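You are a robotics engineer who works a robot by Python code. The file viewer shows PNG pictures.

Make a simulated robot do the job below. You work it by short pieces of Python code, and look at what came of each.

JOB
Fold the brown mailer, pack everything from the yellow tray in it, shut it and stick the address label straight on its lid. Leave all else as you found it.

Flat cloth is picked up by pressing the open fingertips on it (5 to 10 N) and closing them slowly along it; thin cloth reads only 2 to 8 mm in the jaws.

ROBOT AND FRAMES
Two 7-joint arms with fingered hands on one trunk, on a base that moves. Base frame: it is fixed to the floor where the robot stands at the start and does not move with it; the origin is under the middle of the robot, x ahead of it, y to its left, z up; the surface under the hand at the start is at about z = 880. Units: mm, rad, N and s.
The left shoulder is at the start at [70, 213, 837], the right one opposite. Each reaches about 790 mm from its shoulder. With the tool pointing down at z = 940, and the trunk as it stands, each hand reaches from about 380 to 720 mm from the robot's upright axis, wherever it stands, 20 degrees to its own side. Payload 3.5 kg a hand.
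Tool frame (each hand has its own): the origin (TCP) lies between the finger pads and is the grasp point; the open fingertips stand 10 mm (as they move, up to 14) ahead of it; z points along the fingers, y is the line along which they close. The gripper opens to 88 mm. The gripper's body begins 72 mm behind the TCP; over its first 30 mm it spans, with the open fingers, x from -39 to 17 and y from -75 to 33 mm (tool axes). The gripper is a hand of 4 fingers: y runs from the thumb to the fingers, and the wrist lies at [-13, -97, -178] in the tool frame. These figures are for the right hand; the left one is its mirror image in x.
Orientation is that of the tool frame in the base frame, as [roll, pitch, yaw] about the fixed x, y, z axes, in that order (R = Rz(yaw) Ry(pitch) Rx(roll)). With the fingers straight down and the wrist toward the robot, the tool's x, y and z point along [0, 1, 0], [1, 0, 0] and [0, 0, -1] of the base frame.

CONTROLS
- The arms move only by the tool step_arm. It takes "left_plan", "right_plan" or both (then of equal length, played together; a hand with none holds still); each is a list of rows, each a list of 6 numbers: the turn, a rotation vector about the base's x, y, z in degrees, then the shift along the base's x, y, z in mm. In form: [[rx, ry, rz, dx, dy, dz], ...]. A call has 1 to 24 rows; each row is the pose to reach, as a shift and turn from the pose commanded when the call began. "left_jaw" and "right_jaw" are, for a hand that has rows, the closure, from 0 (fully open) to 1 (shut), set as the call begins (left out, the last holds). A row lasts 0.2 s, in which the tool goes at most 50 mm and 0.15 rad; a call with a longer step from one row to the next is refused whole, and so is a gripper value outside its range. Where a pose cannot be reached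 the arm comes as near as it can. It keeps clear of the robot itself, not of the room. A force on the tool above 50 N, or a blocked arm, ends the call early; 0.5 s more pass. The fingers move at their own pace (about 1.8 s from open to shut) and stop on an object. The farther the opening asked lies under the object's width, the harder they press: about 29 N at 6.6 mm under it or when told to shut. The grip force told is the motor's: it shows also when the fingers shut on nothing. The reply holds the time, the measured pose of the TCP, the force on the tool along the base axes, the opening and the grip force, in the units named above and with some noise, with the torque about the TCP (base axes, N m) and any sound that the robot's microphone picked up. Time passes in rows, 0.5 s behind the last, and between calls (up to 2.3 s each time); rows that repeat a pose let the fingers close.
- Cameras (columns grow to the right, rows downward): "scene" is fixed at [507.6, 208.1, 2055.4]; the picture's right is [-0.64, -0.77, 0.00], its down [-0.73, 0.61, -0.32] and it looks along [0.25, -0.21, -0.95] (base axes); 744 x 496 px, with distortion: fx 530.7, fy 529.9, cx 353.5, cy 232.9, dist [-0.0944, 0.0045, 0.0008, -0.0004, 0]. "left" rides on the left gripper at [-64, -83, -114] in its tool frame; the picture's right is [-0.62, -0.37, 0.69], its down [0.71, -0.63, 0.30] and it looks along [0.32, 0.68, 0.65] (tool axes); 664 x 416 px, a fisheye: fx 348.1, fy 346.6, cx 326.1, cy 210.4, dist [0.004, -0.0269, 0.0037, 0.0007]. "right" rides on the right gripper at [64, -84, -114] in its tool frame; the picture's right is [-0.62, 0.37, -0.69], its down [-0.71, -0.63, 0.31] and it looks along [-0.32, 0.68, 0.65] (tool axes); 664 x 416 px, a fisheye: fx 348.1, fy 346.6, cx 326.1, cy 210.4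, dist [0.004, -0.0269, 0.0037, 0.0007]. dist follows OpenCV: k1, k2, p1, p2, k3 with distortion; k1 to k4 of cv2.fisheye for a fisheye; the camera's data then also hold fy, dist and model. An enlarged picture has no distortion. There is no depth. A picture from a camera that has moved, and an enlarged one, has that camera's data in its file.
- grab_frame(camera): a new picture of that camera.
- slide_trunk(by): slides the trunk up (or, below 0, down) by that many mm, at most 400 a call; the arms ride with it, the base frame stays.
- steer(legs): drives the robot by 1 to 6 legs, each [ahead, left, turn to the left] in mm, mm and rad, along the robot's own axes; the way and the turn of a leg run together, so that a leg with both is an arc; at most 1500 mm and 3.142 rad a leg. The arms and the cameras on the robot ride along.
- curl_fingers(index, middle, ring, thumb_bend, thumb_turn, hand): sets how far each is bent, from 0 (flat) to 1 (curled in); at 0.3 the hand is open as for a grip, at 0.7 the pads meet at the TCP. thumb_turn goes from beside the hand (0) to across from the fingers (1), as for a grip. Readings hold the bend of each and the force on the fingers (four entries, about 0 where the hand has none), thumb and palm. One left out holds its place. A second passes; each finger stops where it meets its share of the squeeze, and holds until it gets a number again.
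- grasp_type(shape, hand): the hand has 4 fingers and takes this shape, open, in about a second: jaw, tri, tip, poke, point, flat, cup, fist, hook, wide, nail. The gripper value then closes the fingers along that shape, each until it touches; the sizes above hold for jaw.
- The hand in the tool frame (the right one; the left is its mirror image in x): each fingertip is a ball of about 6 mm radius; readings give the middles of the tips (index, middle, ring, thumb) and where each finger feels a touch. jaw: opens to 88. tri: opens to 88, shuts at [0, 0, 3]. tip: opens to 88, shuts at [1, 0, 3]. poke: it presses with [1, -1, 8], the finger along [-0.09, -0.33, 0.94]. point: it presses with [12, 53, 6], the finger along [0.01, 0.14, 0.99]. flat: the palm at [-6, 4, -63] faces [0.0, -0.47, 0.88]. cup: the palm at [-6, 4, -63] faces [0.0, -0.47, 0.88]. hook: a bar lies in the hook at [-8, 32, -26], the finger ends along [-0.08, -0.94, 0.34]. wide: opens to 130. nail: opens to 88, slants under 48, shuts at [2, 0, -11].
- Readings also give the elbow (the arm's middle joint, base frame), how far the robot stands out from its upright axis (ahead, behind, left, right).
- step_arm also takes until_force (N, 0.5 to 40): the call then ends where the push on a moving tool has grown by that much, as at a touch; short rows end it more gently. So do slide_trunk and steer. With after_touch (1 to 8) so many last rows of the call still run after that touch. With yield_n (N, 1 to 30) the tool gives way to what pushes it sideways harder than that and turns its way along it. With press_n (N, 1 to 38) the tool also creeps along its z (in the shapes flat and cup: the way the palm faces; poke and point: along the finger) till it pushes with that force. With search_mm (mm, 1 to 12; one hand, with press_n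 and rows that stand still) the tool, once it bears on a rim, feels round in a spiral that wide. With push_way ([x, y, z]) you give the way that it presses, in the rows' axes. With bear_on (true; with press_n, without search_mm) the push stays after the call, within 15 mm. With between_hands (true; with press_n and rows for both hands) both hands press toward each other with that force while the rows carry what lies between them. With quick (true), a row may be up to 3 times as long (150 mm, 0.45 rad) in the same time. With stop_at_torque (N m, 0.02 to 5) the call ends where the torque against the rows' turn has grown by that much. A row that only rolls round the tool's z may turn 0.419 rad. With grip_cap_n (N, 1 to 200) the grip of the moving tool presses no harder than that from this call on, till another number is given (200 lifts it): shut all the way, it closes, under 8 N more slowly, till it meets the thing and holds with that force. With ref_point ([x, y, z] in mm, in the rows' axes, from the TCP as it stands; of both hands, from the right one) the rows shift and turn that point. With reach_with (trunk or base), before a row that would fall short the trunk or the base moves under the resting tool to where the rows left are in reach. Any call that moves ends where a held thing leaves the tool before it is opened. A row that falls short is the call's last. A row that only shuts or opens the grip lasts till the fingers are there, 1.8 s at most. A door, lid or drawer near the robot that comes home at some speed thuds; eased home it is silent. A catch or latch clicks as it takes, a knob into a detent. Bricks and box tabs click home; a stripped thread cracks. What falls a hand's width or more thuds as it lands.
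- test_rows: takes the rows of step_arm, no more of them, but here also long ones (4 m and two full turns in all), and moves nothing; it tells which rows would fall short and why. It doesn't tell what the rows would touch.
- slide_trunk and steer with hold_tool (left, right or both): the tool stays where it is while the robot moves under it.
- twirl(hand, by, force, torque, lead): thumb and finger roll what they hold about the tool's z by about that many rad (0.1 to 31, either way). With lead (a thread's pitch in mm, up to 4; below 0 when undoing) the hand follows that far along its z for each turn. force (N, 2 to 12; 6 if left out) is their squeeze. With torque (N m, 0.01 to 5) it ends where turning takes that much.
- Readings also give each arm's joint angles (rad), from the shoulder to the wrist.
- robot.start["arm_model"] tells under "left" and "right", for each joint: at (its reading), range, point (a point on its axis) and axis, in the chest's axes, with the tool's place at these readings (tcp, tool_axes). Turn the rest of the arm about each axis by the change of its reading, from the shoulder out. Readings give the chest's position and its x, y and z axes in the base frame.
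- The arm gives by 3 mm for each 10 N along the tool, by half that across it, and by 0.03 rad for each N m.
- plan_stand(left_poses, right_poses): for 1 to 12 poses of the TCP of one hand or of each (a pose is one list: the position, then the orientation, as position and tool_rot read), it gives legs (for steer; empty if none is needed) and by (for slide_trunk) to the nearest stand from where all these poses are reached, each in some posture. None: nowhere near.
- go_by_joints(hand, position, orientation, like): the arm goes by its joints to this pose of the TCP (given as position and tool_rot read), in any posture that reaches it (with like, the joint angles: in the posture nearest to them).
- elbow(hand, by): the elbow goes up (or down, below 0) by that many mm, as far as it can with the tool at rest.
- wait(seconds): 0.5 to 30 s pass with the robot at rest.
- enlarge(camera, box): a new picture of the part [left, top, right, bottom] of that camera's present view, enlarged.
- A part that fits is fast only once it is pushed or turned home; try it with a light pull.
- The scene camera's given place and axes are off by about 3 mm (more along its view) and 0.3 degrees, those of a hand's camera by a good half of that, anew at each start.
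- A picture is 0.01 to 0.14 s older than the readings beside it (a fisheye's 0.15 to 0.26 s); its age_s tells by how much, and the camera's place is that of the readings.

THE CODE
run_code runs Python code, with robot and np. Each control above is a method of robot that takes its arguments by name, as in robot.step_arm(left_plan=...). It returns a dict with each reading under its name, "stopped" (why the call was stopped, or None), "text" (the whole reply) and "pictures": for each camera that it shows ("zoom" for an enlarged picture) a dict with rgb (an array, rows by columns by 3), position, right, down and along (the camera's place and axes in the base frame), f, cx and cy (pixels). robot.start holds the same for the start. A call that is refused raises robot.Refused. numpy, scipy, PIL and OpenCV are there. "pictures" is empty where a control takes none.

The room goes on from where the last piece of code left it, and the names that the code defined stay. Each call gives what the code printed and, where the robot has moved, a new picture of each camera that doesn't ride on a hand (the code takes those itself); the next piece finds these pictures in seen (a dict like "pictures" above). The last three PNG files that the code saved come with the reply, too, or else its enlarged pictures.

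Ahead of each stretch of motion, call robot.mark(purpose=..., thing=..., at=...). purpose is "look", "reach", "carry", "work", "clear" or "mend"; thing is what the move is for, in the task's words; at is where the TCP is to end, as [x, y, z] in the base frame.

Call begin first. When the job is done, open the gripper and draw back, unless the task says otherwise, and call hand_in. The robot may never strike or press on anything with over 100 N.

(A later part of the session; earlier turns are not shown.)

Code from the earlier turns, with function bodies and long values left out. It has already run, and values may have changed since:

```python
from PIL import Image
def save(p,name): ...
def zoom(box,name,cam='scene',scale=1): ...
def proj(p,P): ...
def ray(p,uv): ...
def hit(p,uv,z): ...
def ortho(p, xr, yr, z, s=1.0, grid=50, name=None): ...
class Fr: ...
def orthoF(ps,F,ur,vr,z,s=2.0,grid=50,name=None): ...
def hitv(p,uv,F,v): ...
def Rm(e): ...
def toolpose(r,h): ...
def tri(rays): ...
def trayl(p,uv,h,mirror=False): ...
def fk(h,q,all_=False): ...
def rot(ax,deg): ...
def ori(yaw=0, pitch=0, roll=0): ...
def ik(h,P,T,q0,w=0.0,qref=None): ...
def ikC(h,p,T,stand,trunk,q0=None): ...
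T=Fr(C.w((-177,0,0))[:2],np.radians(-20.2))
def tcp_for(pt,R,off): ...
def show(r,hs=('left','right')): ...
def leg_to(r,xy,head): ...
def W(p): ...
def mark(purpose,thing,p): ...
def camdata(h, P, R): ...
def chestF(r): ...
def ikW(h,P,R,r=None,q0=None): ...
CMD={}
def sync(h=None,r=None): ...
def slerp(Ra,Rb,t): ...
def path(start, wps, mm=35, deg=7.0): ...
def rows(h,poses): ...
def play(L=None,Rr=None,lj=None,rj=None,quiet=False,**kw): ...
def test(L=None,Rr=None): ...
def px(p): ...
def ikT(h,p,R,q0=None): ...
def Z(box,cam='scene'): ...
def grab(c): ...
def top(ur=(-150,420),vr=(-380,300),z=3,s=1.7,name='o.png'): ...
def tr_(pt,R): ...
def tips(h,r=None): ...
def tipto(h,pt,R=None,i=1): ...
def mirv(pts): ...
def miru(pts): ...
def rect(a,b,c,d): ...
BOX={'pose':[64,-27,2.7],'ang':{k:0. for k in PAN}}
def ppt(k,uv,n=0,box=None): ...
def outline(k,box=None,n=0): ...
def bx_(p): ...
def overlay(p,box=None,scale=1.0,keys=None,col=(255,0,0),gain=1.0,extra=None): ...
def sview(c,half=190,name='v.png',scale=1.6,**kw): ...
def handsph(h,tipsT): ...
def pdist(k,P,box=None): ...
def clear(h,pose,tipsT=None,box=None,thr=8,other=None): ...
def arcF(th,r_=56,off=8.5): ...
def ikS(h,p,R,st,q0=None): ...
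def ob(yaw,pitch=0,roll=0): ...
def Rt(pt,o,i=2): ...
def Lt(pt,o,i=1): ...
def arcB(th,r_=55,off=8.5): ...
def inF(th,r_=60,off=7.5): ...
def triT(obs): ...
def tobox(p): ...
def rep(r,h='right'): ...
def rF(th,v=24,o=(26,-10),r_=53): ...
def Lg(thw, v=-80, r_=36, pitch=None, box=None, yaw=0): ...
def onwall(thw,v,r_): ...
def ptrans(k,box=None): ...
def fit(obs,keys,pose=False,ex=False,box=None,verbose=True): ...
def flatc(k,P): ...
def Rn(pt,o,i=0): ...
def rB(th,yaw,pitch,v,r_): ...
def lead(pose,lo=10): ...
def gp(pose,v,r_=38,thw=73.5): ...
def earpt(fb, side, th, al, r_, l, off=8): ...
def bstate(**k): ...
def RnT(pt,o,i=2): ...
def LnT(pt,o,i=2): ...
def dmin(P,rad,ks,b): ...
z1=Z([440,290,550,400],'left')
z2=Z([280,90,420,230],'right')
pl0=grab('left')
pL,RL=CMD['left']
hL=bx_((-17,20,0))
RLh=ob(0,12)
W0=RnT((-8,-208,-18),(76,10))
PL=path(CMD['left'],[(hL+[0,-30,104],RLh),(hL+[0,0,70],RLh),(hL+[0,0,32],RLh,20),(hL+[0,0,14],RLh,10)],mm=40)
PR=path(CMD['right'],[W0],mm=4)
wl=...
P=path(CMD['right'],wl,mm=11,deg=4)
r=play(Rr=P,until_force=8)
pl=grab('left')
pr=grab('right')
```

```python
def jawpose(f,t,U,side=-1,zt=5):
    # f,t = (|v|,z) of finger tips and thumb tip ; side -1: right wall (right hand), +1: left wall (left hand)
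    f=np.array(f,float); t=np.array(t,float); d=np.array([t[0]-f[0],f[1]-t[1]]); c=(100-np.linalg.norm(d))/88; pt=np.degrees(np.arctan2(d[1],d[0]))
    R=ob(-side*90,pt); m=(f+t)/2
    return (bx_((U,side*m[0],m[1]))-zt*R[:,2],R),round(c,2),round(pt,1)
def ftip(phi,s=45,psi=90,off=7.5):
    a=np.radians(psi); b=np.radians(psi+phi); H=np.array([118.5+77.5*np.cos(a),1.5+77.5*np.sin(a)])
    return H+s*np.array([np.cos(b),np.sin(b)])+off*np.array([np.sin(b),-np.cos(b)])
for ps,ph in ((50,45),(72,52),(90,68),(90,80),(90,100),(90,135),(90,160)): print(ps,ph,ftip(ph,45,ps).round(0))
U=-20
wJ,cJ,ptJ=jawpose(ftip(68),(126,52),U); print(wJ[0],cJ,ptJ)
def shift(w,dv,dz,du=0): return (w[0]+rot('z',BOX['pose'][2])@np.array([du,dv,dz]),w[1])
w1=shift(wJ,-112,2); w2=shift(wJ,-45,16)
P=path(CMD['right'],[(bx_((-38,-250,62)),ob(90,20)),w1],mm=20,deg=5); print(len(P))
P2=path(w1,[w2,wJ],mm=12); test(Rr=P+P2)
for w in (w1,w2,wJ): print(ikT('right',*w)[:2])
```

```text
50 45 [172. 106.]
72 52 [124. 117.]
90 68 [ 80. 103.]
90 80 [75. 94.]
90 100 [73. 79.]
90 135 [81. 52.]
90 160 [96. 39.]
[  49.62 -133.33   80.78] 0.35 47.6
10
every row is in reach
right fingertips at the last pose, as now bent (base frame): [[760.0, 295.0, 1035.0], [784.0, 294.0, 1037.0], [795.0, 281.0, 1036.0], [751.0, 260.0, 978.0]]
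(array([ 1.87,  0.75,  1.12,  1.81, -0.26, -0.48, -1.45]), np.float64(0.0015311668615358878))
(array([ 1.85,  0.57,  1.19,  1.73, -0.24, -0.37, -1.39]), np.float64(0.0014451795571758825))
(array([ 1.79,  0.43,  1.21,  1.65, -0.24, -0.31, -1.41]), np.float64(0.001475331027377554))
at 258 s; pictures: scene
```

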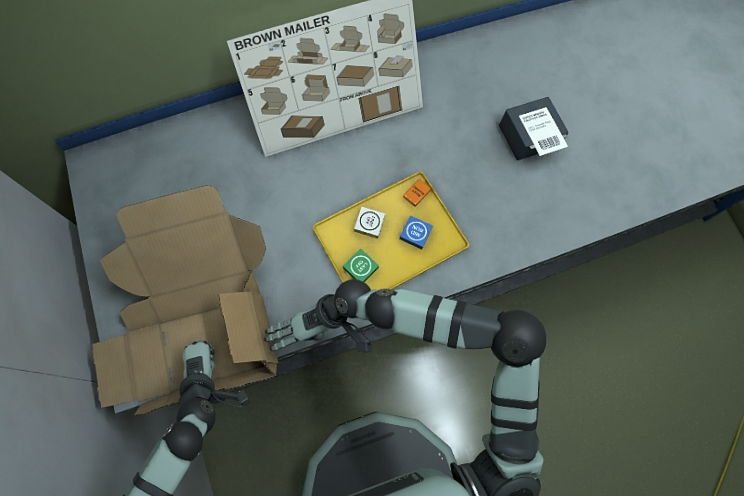

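```python
sync('right')
P=path(CMD['right'],[(bx_((-38,-250,62)),ob(90,20)),w1],mm=18,deg=4.5)
mark('reach','right inner side panel of the mailer',w1[0])
r=play(Rr=P,rj=0.35); rep(r); print(r['right_fingertips'],r['right_bend'])
BOX['ang'].update(oR=52,sR=45,eFR=68,eBR=70)
p=sview((40,-130,30),half=200,extra=list(tips('right')))
pr=grab('right'); Image.fromarray(overlay(pr,scale=1.8,extra=list(tips('right')),gain=1.3)).save('r.png')
pl=grab('left'); Image.fromarray(overlay(pl,scale=1.8,extra=list(tips('right')),gain=1.5)).save('l.png')
```

```text
dev right [ 2.  -0.3 -2.6]
t 261.8 stopped None
  right T [  43.8 -245.4   80.2] y [0.05 0.68 0.74] z [ 0.06  0.73 -0.68] F [ 1.4 -0.   0.1] w 54.9 g 0.0 ff [0.0, 0.0, 0.0, 0.1, 0.0, 0.1] elbow [-138. -664.  194.]
   F box [1.4 0.1 0.1] [0.0, 0.0, 0.0, 0.1, 0.0, 0.1] [array([ -24., -193.,  102.]), array([  -9., -192.,  104.]), array([   6., -195.,  106.])]
[[5.9, 33.7, 3.6], [-9.4, 34.9, 3.5], [-23.5, 35.1, 0.1], [0.0, -35.0, 1.4]] [0.44, 0.44, 0.44, 0.46, 0.99]
at 262 s; pictures: scene, v.png, r.png, l.png
```

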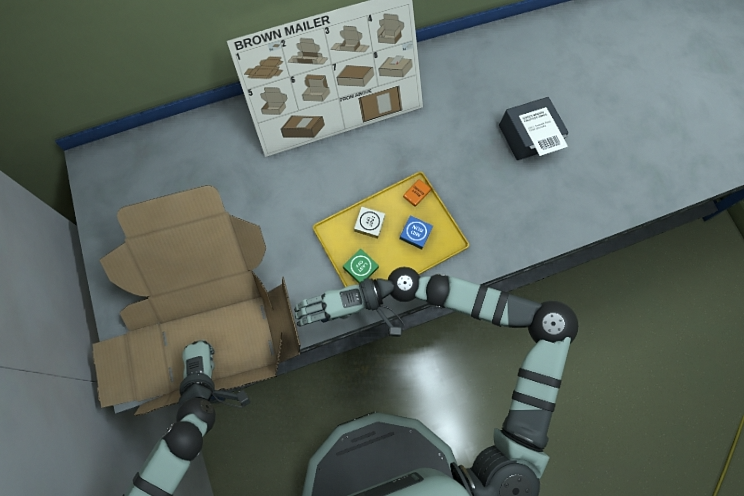

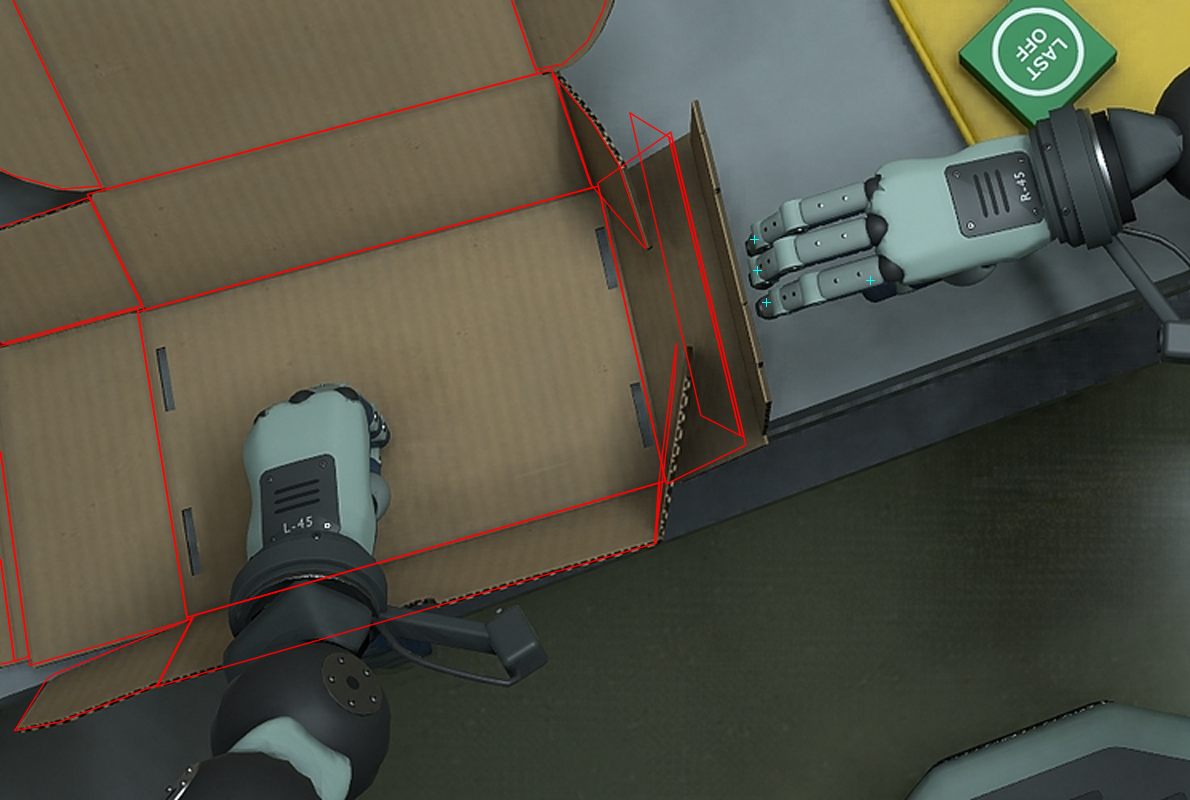

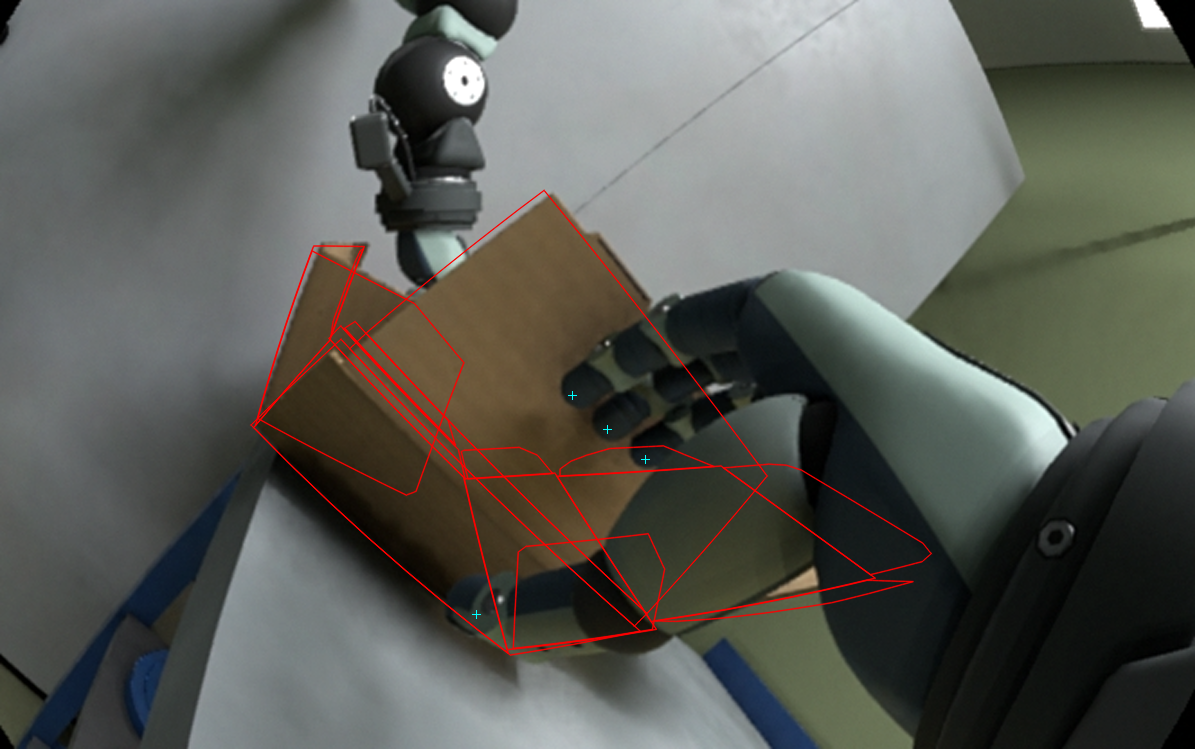

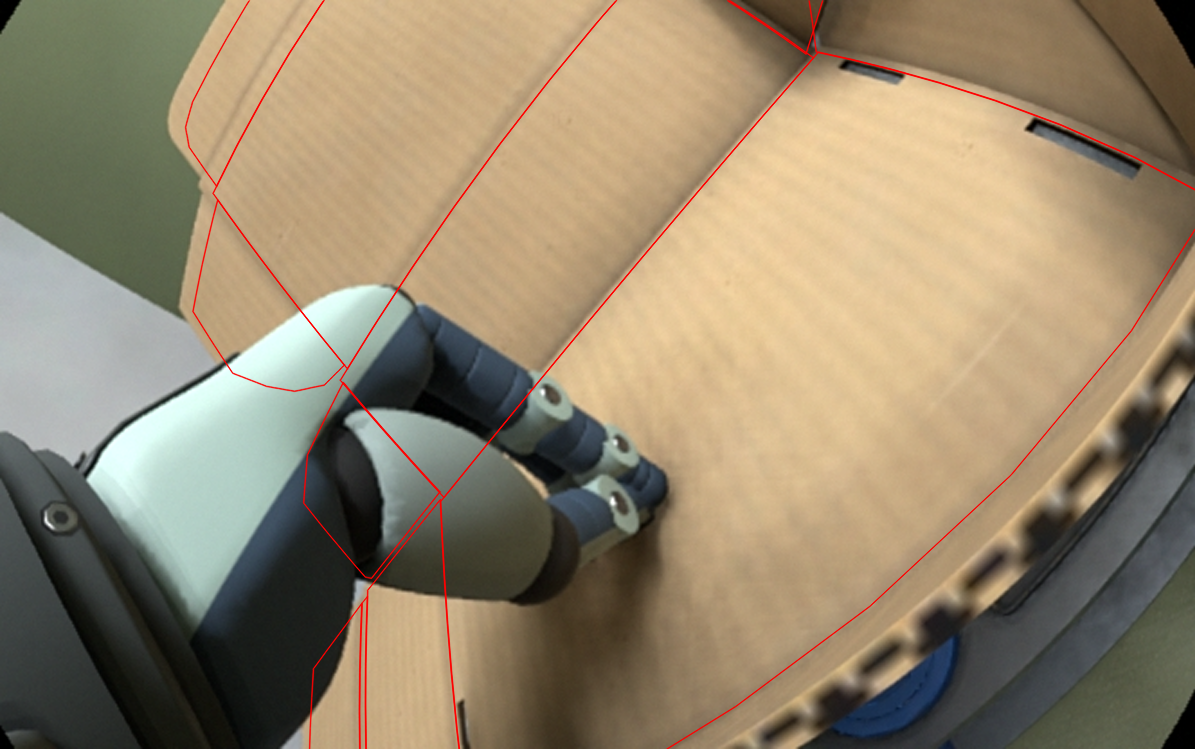

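```python
sync('right')
wJ,cJ,ptJ=jawpose(ftip(68,46),(126,52),U,zt=2.5); print(cJ,ptJ)
P2=path(CMD['right'],[shift(wJ,-92,6),shift(wJ,-50,16),shift(wJ,-22,11),wJ],mm=10)
mark('work','right inner side panel of the mailer (roll over)',wJ[0])
r=play(Rr=P2,until_force=9); rep(r); rep(r,'left'); print(tobox(tips('right')[3]))
BOX['ang'].update(oR=90,sR=66,eFR=108,eBR=112)
p=sview((40,-130,30),half=200,extra=list(tips('right')))
pr=grab('right'); Image.fromarray(overlay(pr,scale=1.8,extra=list(tips('right')),gain=1.3)).save('r.png')
pl=grab('left'); Image.fromarray(overlay(pl,scale=1.8,extra=list(tips('right')),gain=2)).save('l.png')
```

```text
0.34 47.2
   dev right [-1.3  2.5  1. ]
t 267.1 stopped None
  right T [  48.5 -128.6   80.3] y [0.05 0.67 0.74] z [ 0.05  0.73 -0.68] F [ 1.  -0.1  1.6] w 55.9 g 0.1 ff [0.0, 2.3, 0.0, 0.0, 0.0, 0.1] elbow [ -89. -578.  195.]
  > right_touch: [-, [-8.9, 35.6, 9.9], -, -]
   F box [1.  0.  1.6] [0.0, 2.3, 0.0, 0.0, 0.0, 0.1] [array([-26., -76., 105.]), array([-12., -76., 105.]), array([  2., -78., 106.])]
   F box [-5.7  3.1 23.8] [0.1, 0.0, 0.1, 0.1, 0.1, 0.0] [array([-15.,  13.,   9.]), array([-16.,  26.,   9.]), array([-16.,  42.,  11.])]
[ -21.57 -124.41   53.6 ]
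at 267 s; pictures: scene, v.png, r.png, l.png
```

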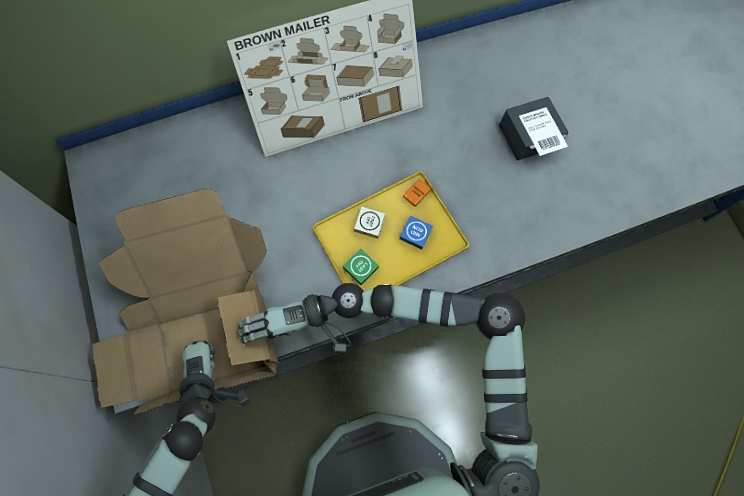

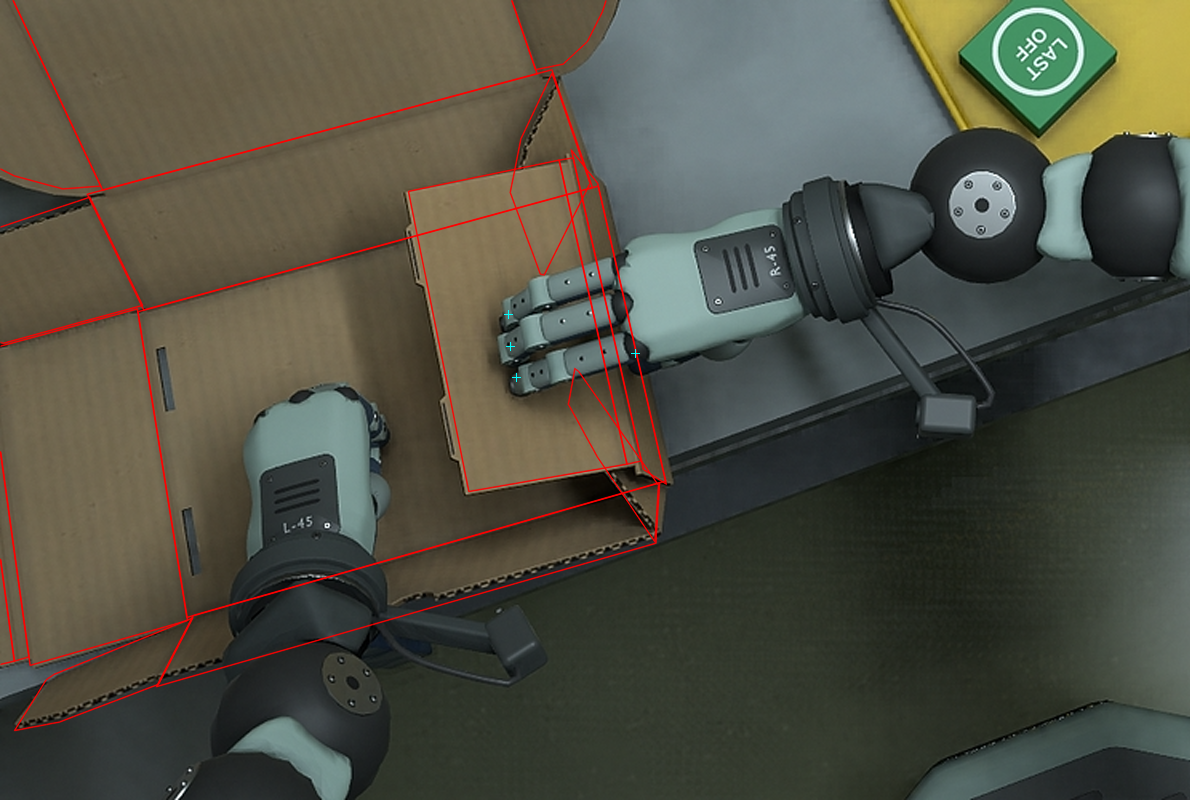

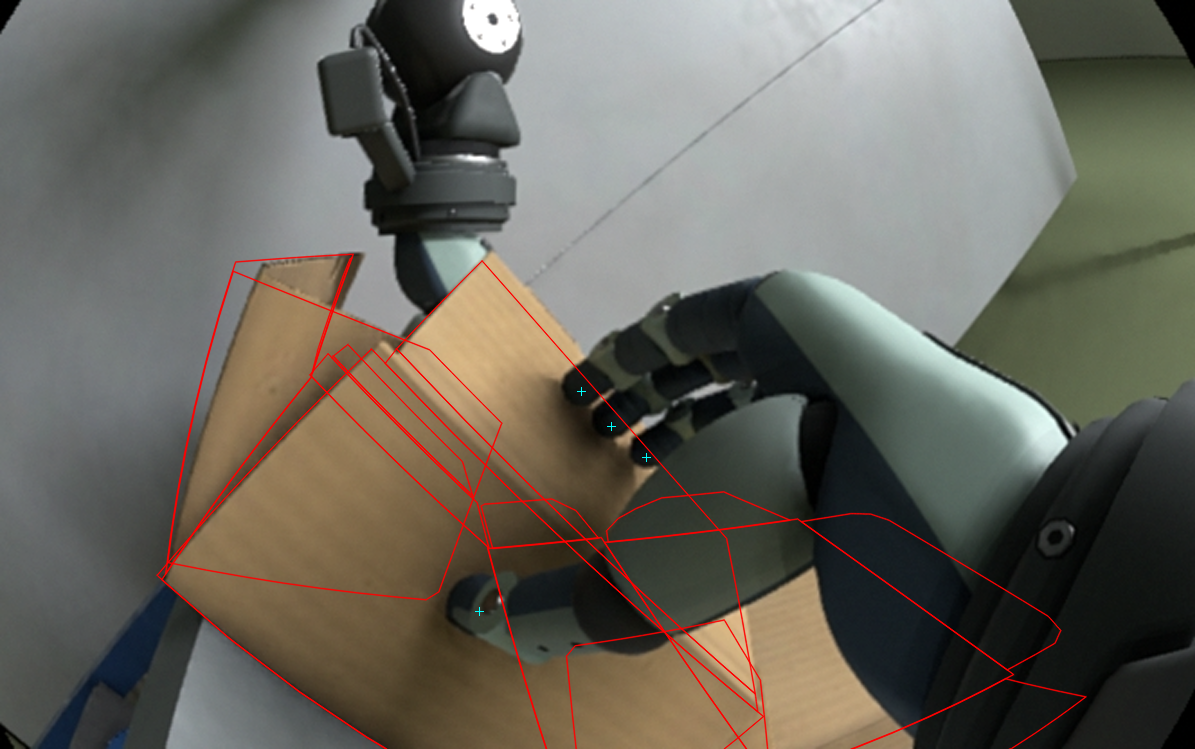

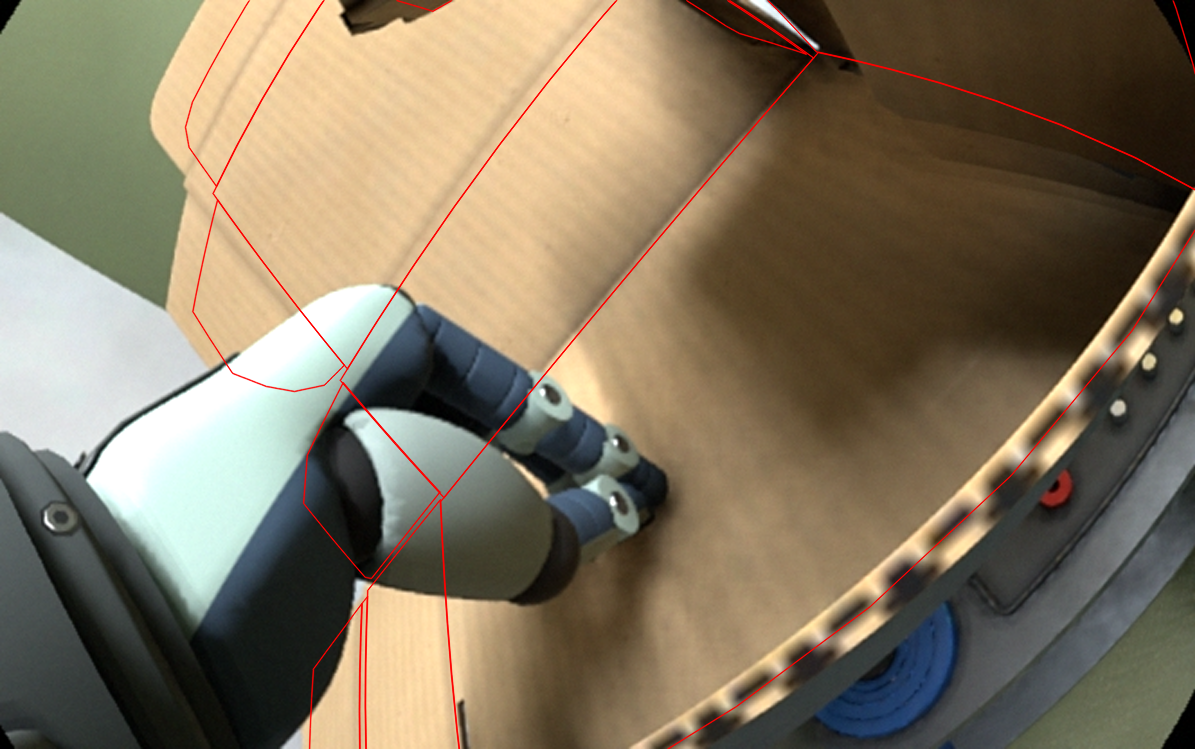

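```python
def fitwalls(obs,keys): return fit(obs,keys)
w2,c2,pt2=jawpose(ftip(82,46),(127.5,52),U,zt=2.5); print(c2,pt2)
sync('right')
r=play(Rr=path(CMD['right'],[w2],mm=3,deg=2.5),rj=c2); rep(r); rep(r,'left'); print(tobox(tips('right')[3]))
BOX['ang'].update(oR=90,sR=78,F=68,B=56)
p=sview((60,-100,30),half=220,extra=list(tips('right')))
pr=grab('right'); Image.fromarray(overlay(pr,scale=1.8,extra=list(tips('right')),gain=1.3)).save('r.png')
pl=grab('left'); Image.fromarray(overlay(pl,scale=1.8,extra=list(tips('right')),gain=2)).save('l.png')
```

```text
0.37 37.3
   dev right [-0.4 -1.5  2.3]
t 268.6 stopped None
  right T [  49.5 -130.6   76.7] y [0.05 0.79 0.62] z [ 0.05  0.61 -0.79] F [0.1 0.6 6.4] w 55.1 g 0.0 ff [0.1, 6.1, 0.0, 0.1, 0.0, 0.0] elbow [ -93. -566.  222.]
  > right_touch: [-, [-7.8, 36.2, 10.0], -, -]
   F box [0.1 0.6 6.4] [0.1, 6.1, 0.0, 0.1, 0.0, 0.0] [array([-25., -75.,  95.]), array([-11., -74.,  97.]), array([  3., -77.,  98.])]
   F box [-3.9  2.1 22.8] [0.1, 0.0, 0.0, 0.1, 0.0, 0.1] [array([-15.,  13.,   9.]), array([-16.,  26.,   9.]), array([-16.,  42.,  11.])]
[ -20.42 -129.44   54.1 ]
at 269 s; pictures: scene, v.png, r.png, l.png
```

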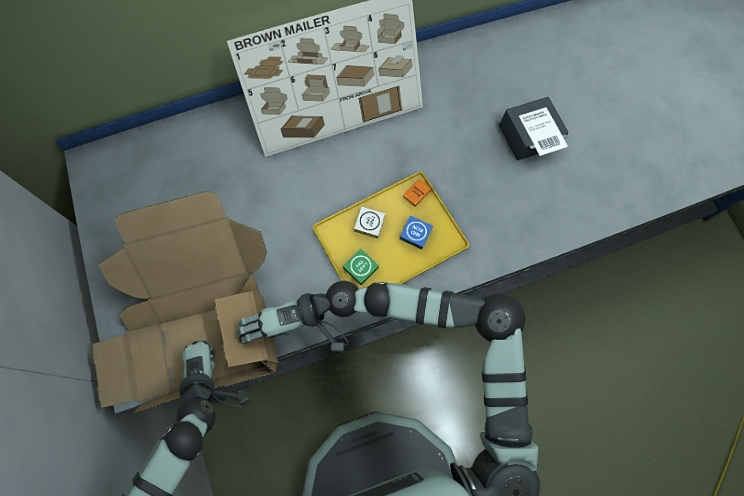

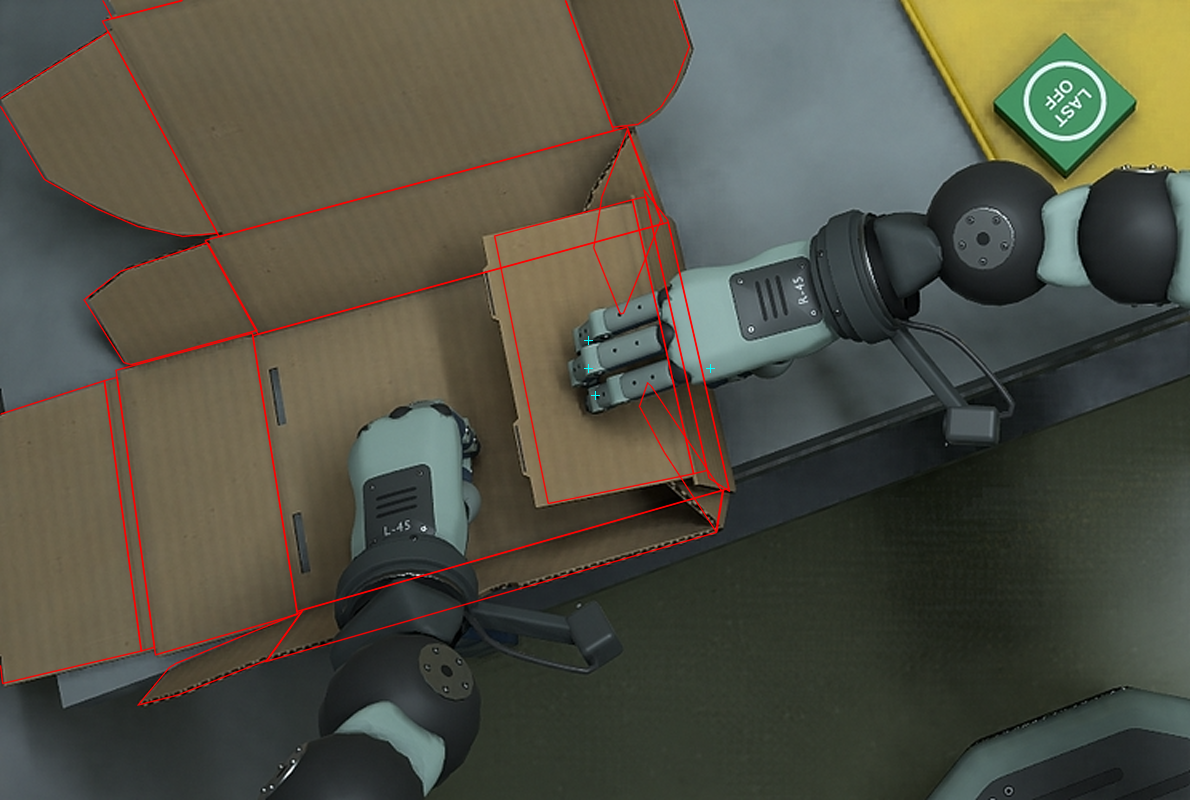

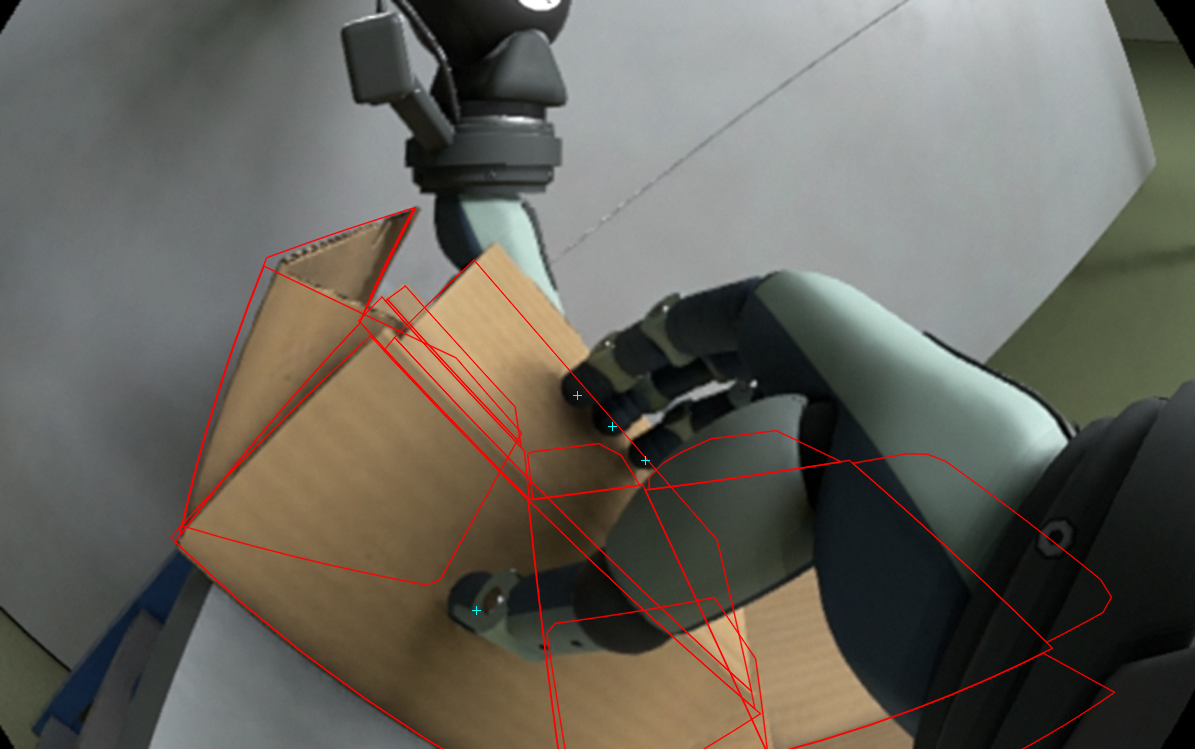

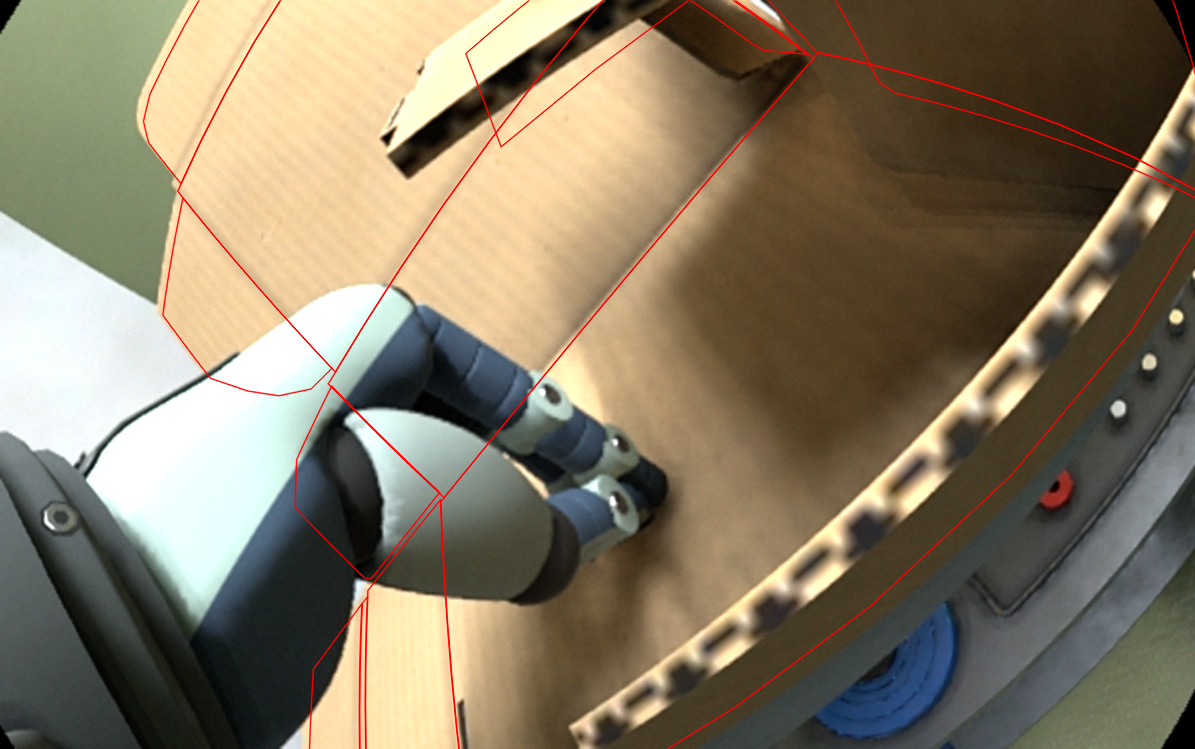

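```python
BOX['ang'].update(oR=94,sR=72,F=70,B=56,eFR=118,eBR=118)
pL,RL=CMD['left']
mark('reach','front wall of the mailer',bx_((-84,15,60)))
r=play(L=path(CMD['left'],[(pL+[0,0,30],RL,15),(pL+[-12,-2,100],ob(0,4),35)]),lj=0.4,quiet=True); sync('left')
PL=path(CMD['left'],[(bx_((-84,15,90)),ob(0,0)),(bx_((-84,15,60)),ob(0,0),16)],mm=28)
r=play(L=PL,quiet=True); rep(r,'left'); print(tobox(tips('left')[3]),np.array(r['right_ft_force'])@T.R)
mark('work','front wall of the mailer (push upright)',bx_((-53,15,60)))
r=play(L=path(CMD['left'],[(bx_((-53,15,60)),ob(0,0))],mm=6),until_force=4.5); rep(r,'left'); print(tobox(tips('left')[3]),np.array(r['right_ft_force'])@T.R)
BOX['ang'].update(F=88,eFR=92)
p=sview((60,-100,30),half=220)
pr=grab('right'); Image.fromarray(overlay(pr,scale=1.8,gain=1.3)).save('r.png')
pl=grab('left'); Image.fromarray(overlay(pl,scale=1.8,gain=1.6)).save('l.png')
```

```text
dev left [  0.7   1.1 -13.5]
   F box [ 0.1 -0.5 -0.1] [0.1, 0.0, 0.0, 0.1, 0.0, 0.1] [array([-51.,  11.,  56.]), array([-50.,  26.,  57.]), array([-51.,  38.,  60.])]
[-116.29   15.83   58.  ] [-0.25 -0.2   4.4 ]
t 274.5 stopped None
  left T [25.4 -9.3 61.1] y [ 1.   -0.06 -0.  ] z [-0.    0.01 -1.  ] F [-3.   0.2  0.6] w 52.6 g 0.1 ff [0.1, 0.0, 0.0, 0.0, 2.6, 0.0] elbow [-269.  177.  294.]
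  > left_touch: [-, -, -, [0.3, -29.7, -4.2]]
  > right_touch: [-, [-9.5, 32.3, 9.5], -, -]
   F box [-3.  -0.1  0.6] [0.1, 0.0, 0.0, 0.0, 2.6, 0.0] [array([-21.,  11.,  57.]), array([-20.,  25.,  58.]), array([-20.,  38.,  61.])]
[-87.68  16.72  58.5 ] [ 2.28 -2.14  3.2 ]
at 274 s; pictures: scene, v.png, r.png, l.png
```

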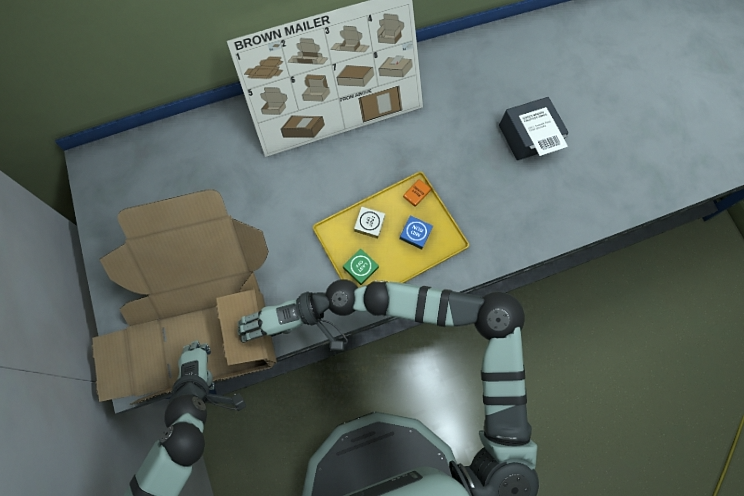

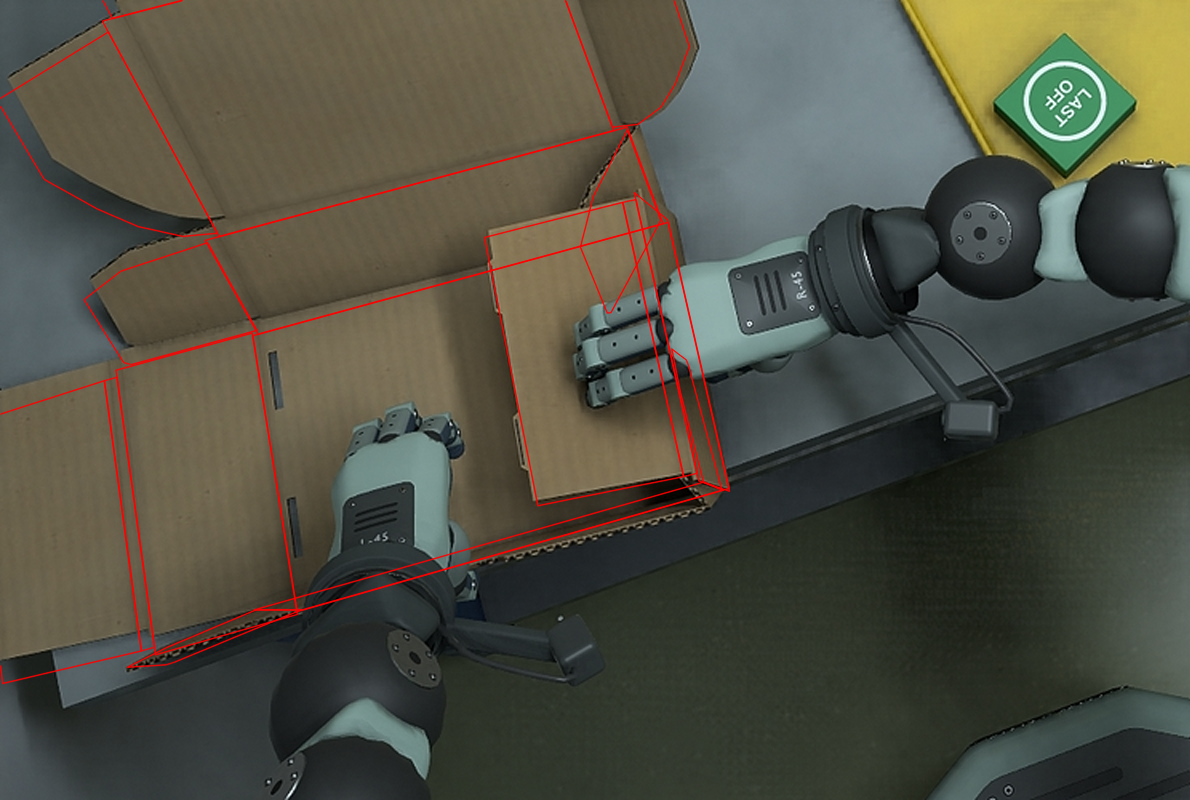

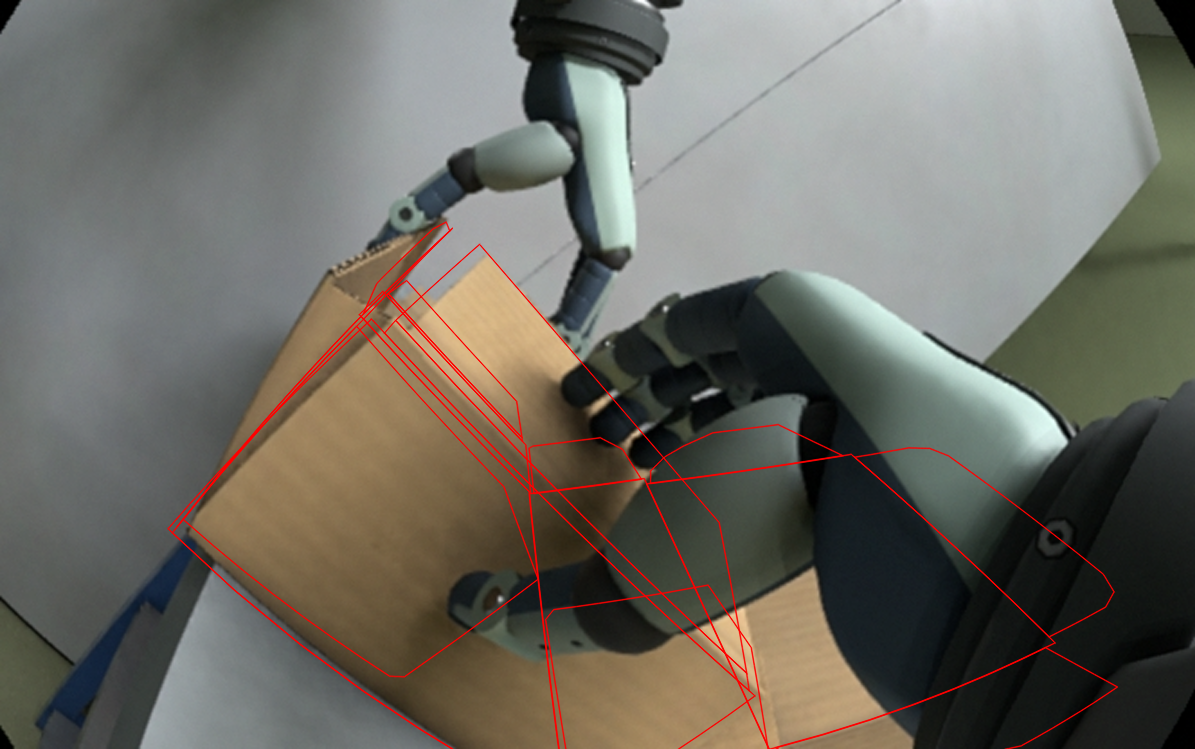

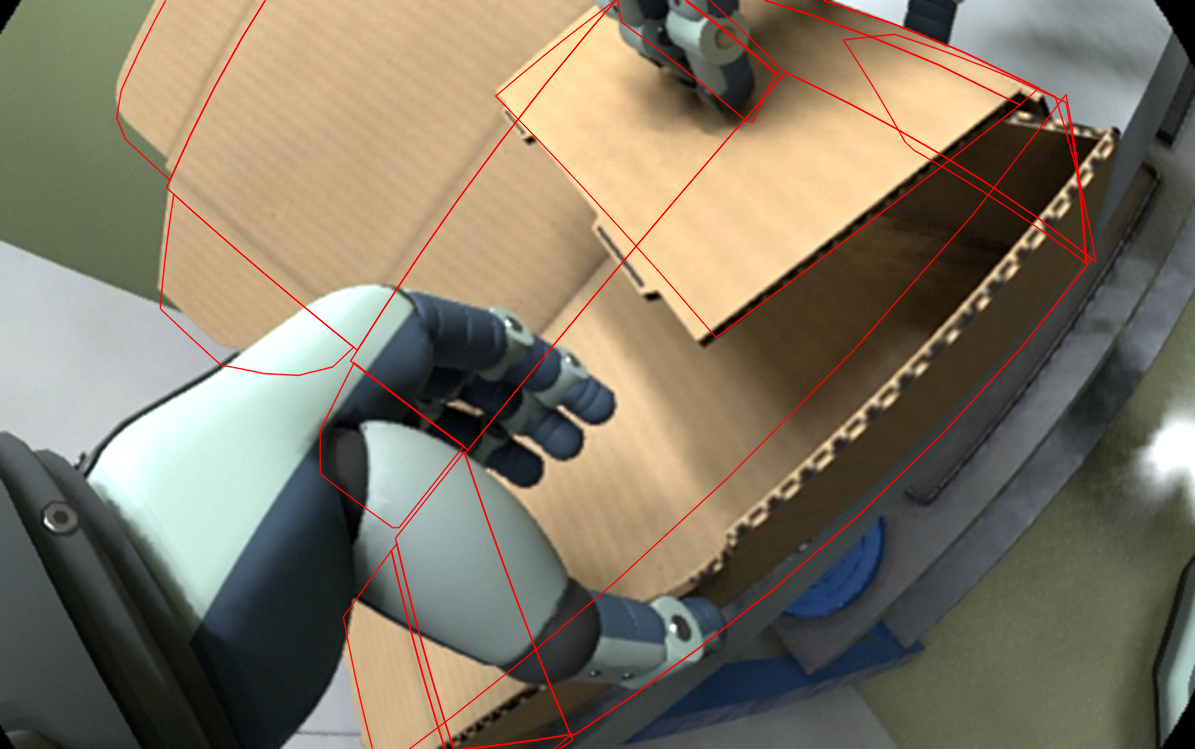

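```python
def vw(p,name,scale,**k): Image.fromarray(overlay(p,scale=scale,**k)).save(name)
obs=[(pl,'F',(-151.5,-115.5),np.array((1113,131))/1.8),(pl,'iR',(-70.5,-274.5),np.array((705,343))/1.8),(pl,'iR',(70.5,-274.5),np.array((499,94))/1.8),(pl,'oR',(-78,-194.5),np.array((1043,97))/1.8),
(p,'oL',(78,118.5),np.array((115,352))/1.6),(p,'base',(76.5,118.5),np.array((251,319))/1.6),(p,'oL',(-78,194.5),np.array((150,627))/1.6),(p,'iR',(70.5,-274.5),np.array((489,230))/1.6),(p,'iR',(-70.5,-274.5),np.array((537,500))/1.6),
(p,'lid',(151.5,108),np.array((222,217))/1.6),(p,'dL',(271,173),np.array((10,77))/1.6),(p,'B',(151.5,-115.5),np.array((637,126))/1.6),(p,'F',(-151.5,-115.5),np.array((708,507))/1.6),(p,'oR',(-78,-118.5),np.array((726,487))/1.6),(pr,'oR',(-78,-118.5),np.array((190,532))/1.8)]
obs[4]=(p,'oL',(78,194.5),np.array((113,356))/1.6)
fit(obs,['F','B','lid','oR','sR'],pose=True)
BOX['ang']['eFR']=112
z1=Z([520,0,664,150],'left'); vw(z1,'l.png',1.4,gain=1.4,keys=['oR','sR','iR','F','eFR'])
p=sview((60,-100,30),half=220)
```

```text
{'F': 77.0, 'B': 57.1, 'lid': -3.9, 'oR': 94.0, 'sR': 74.6} [ 82.1 -29.7  -5.6] dz,pitch,roll(right up) [0 0 0] res mm [ 0.1  0.9  0.3 -0.9  1.5 -0.4 -0.1 -0.2  3.2 -3.9  2.4 -0.  -0.2  4.6 -0.8 -0.3 -2.  -0.9  0.9  2.4 -1.7 -0.5 -2.1 -1.8 -1.2 -0.4 -0.2  0.4 -4.  -0.4]
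at 274 s; pictures: l.png, v.png
```

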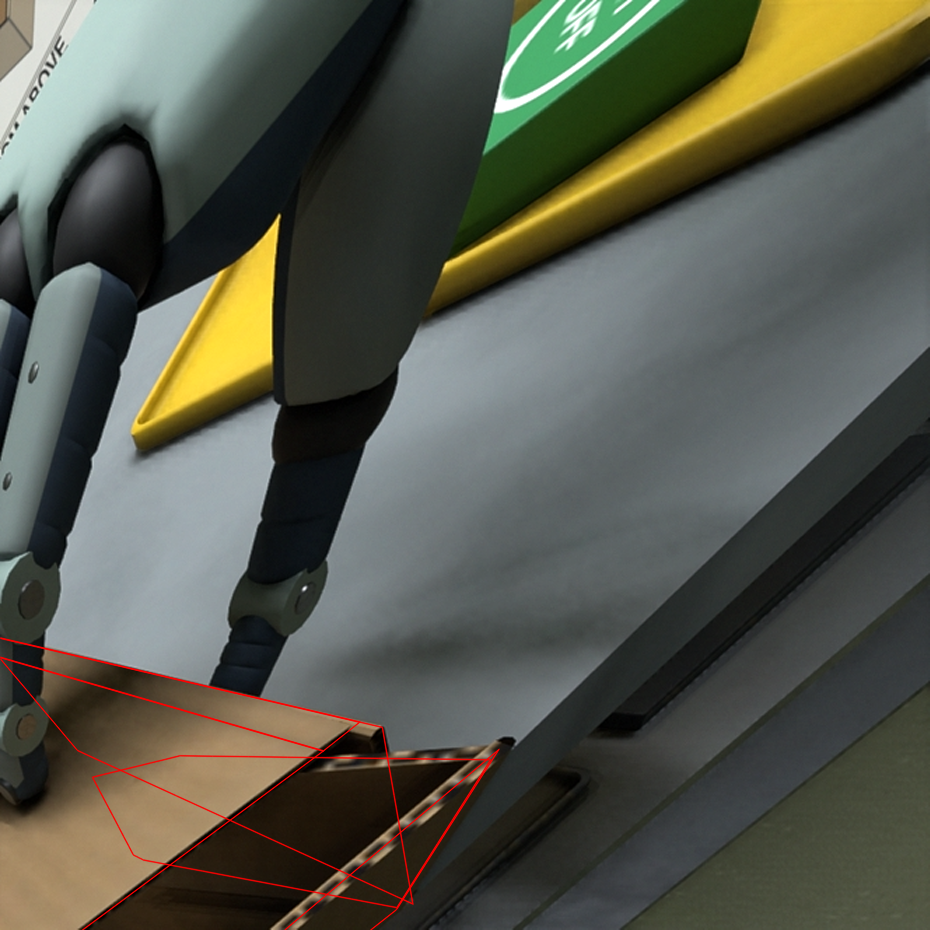

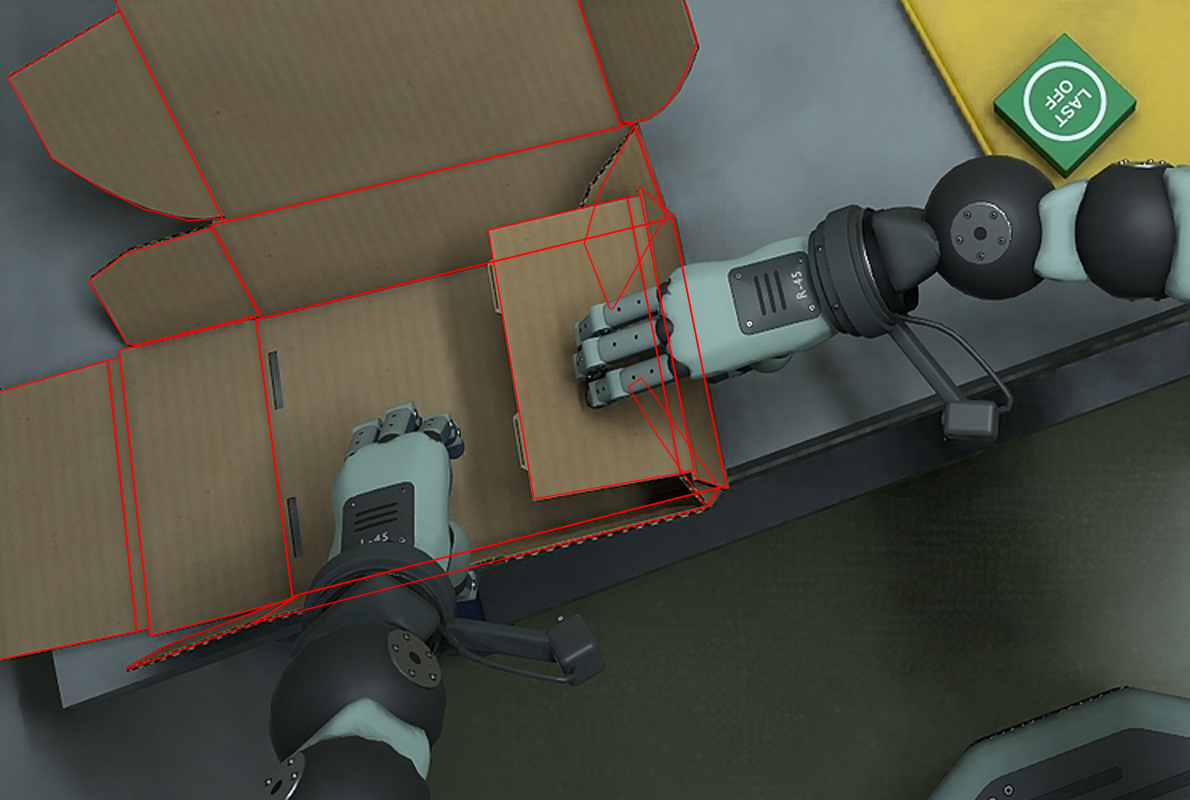

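```python
sync(); print(tobox(tips('left')[3]),[tobox(t).round(0) for t in tips('right')])
wR=shift(CMD['right'],-8,-3.5)
tb=tobox(tips('left')[3]); wL=shift(CMD['left'],0,2,-85-tb[0])
PR=path(CMD['right'],[wR],mm=2.5); PL=[CMD['left']]*2+path(CMD['left'],[wL],mm=3)
r=play(PL,PR); rep(r); rep(r,'left'); print(tobox(tips('left')[3]))
BOX['ang'].update(F=88,eFR=92,oR=89,sR=78)
p=sview((60,-100,30),half=220)
pl=grab('left'); vw(pl,'l.png',1.8,gain=1.5)
```

```text
[-93.28  15.02  58.5 ] [array([-25., -73.,  93.]), array([-10., -76.,  93.]), array([  3., -75.,  96.]), array([ -19., -129.,   53.])]
   dev right [0.1 0.6 2.8]
t 276.0 stopped None
  left T [ 32.4 -11.4  61.5] y [ 1.   -0.06 -0.  ] z [-0.    0.01 -1.  ] F [-1.9  1.7 -0.2] w 53.4 g 0.0 ff [0.0, 0.0, 0.0, 0.1, 2.2, 0.1] elbow [-263.  172.  297.]
  right T [  52.5 -137.4   74.2] y [0.06 0.79 0.61] z [ 0.05  0.61 -0.79] F [ 1.9 -1.1  6.7] w 54.9 g 0.1 ff [0.5, 5.4, 0.0, 0.0, 0.0, 0.0] elbow [ -94. -571.  219.]
  > left_touch: [-, -, -, [0.4, -28.1, 1.3]]
  > right_touch: [[5.4, 32.4, 8.2], [-10.0, 37.4, 9.4], -, -]
   F box [ 2.  -0.9  6.7] [0.5, 5.4, 0.0, 0.0, 0.0, 0.0] [array([-25., -81.,  93.]), array([-11., -79.,  94.]), array([  3., -83.,  95.])]
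   F box [-2.1  1.5 -0.2] [0.0, 0.0, 0.0, 0.1, 2.2, 0.1] [array([-19.,  10.,  58.]), array([-19.,  24.,  59.]), array([-19.,  37.,  62.])]
[-83.45  12.07  58.4 ]
at 276 s; pictures: scene, v.png, l.png
```

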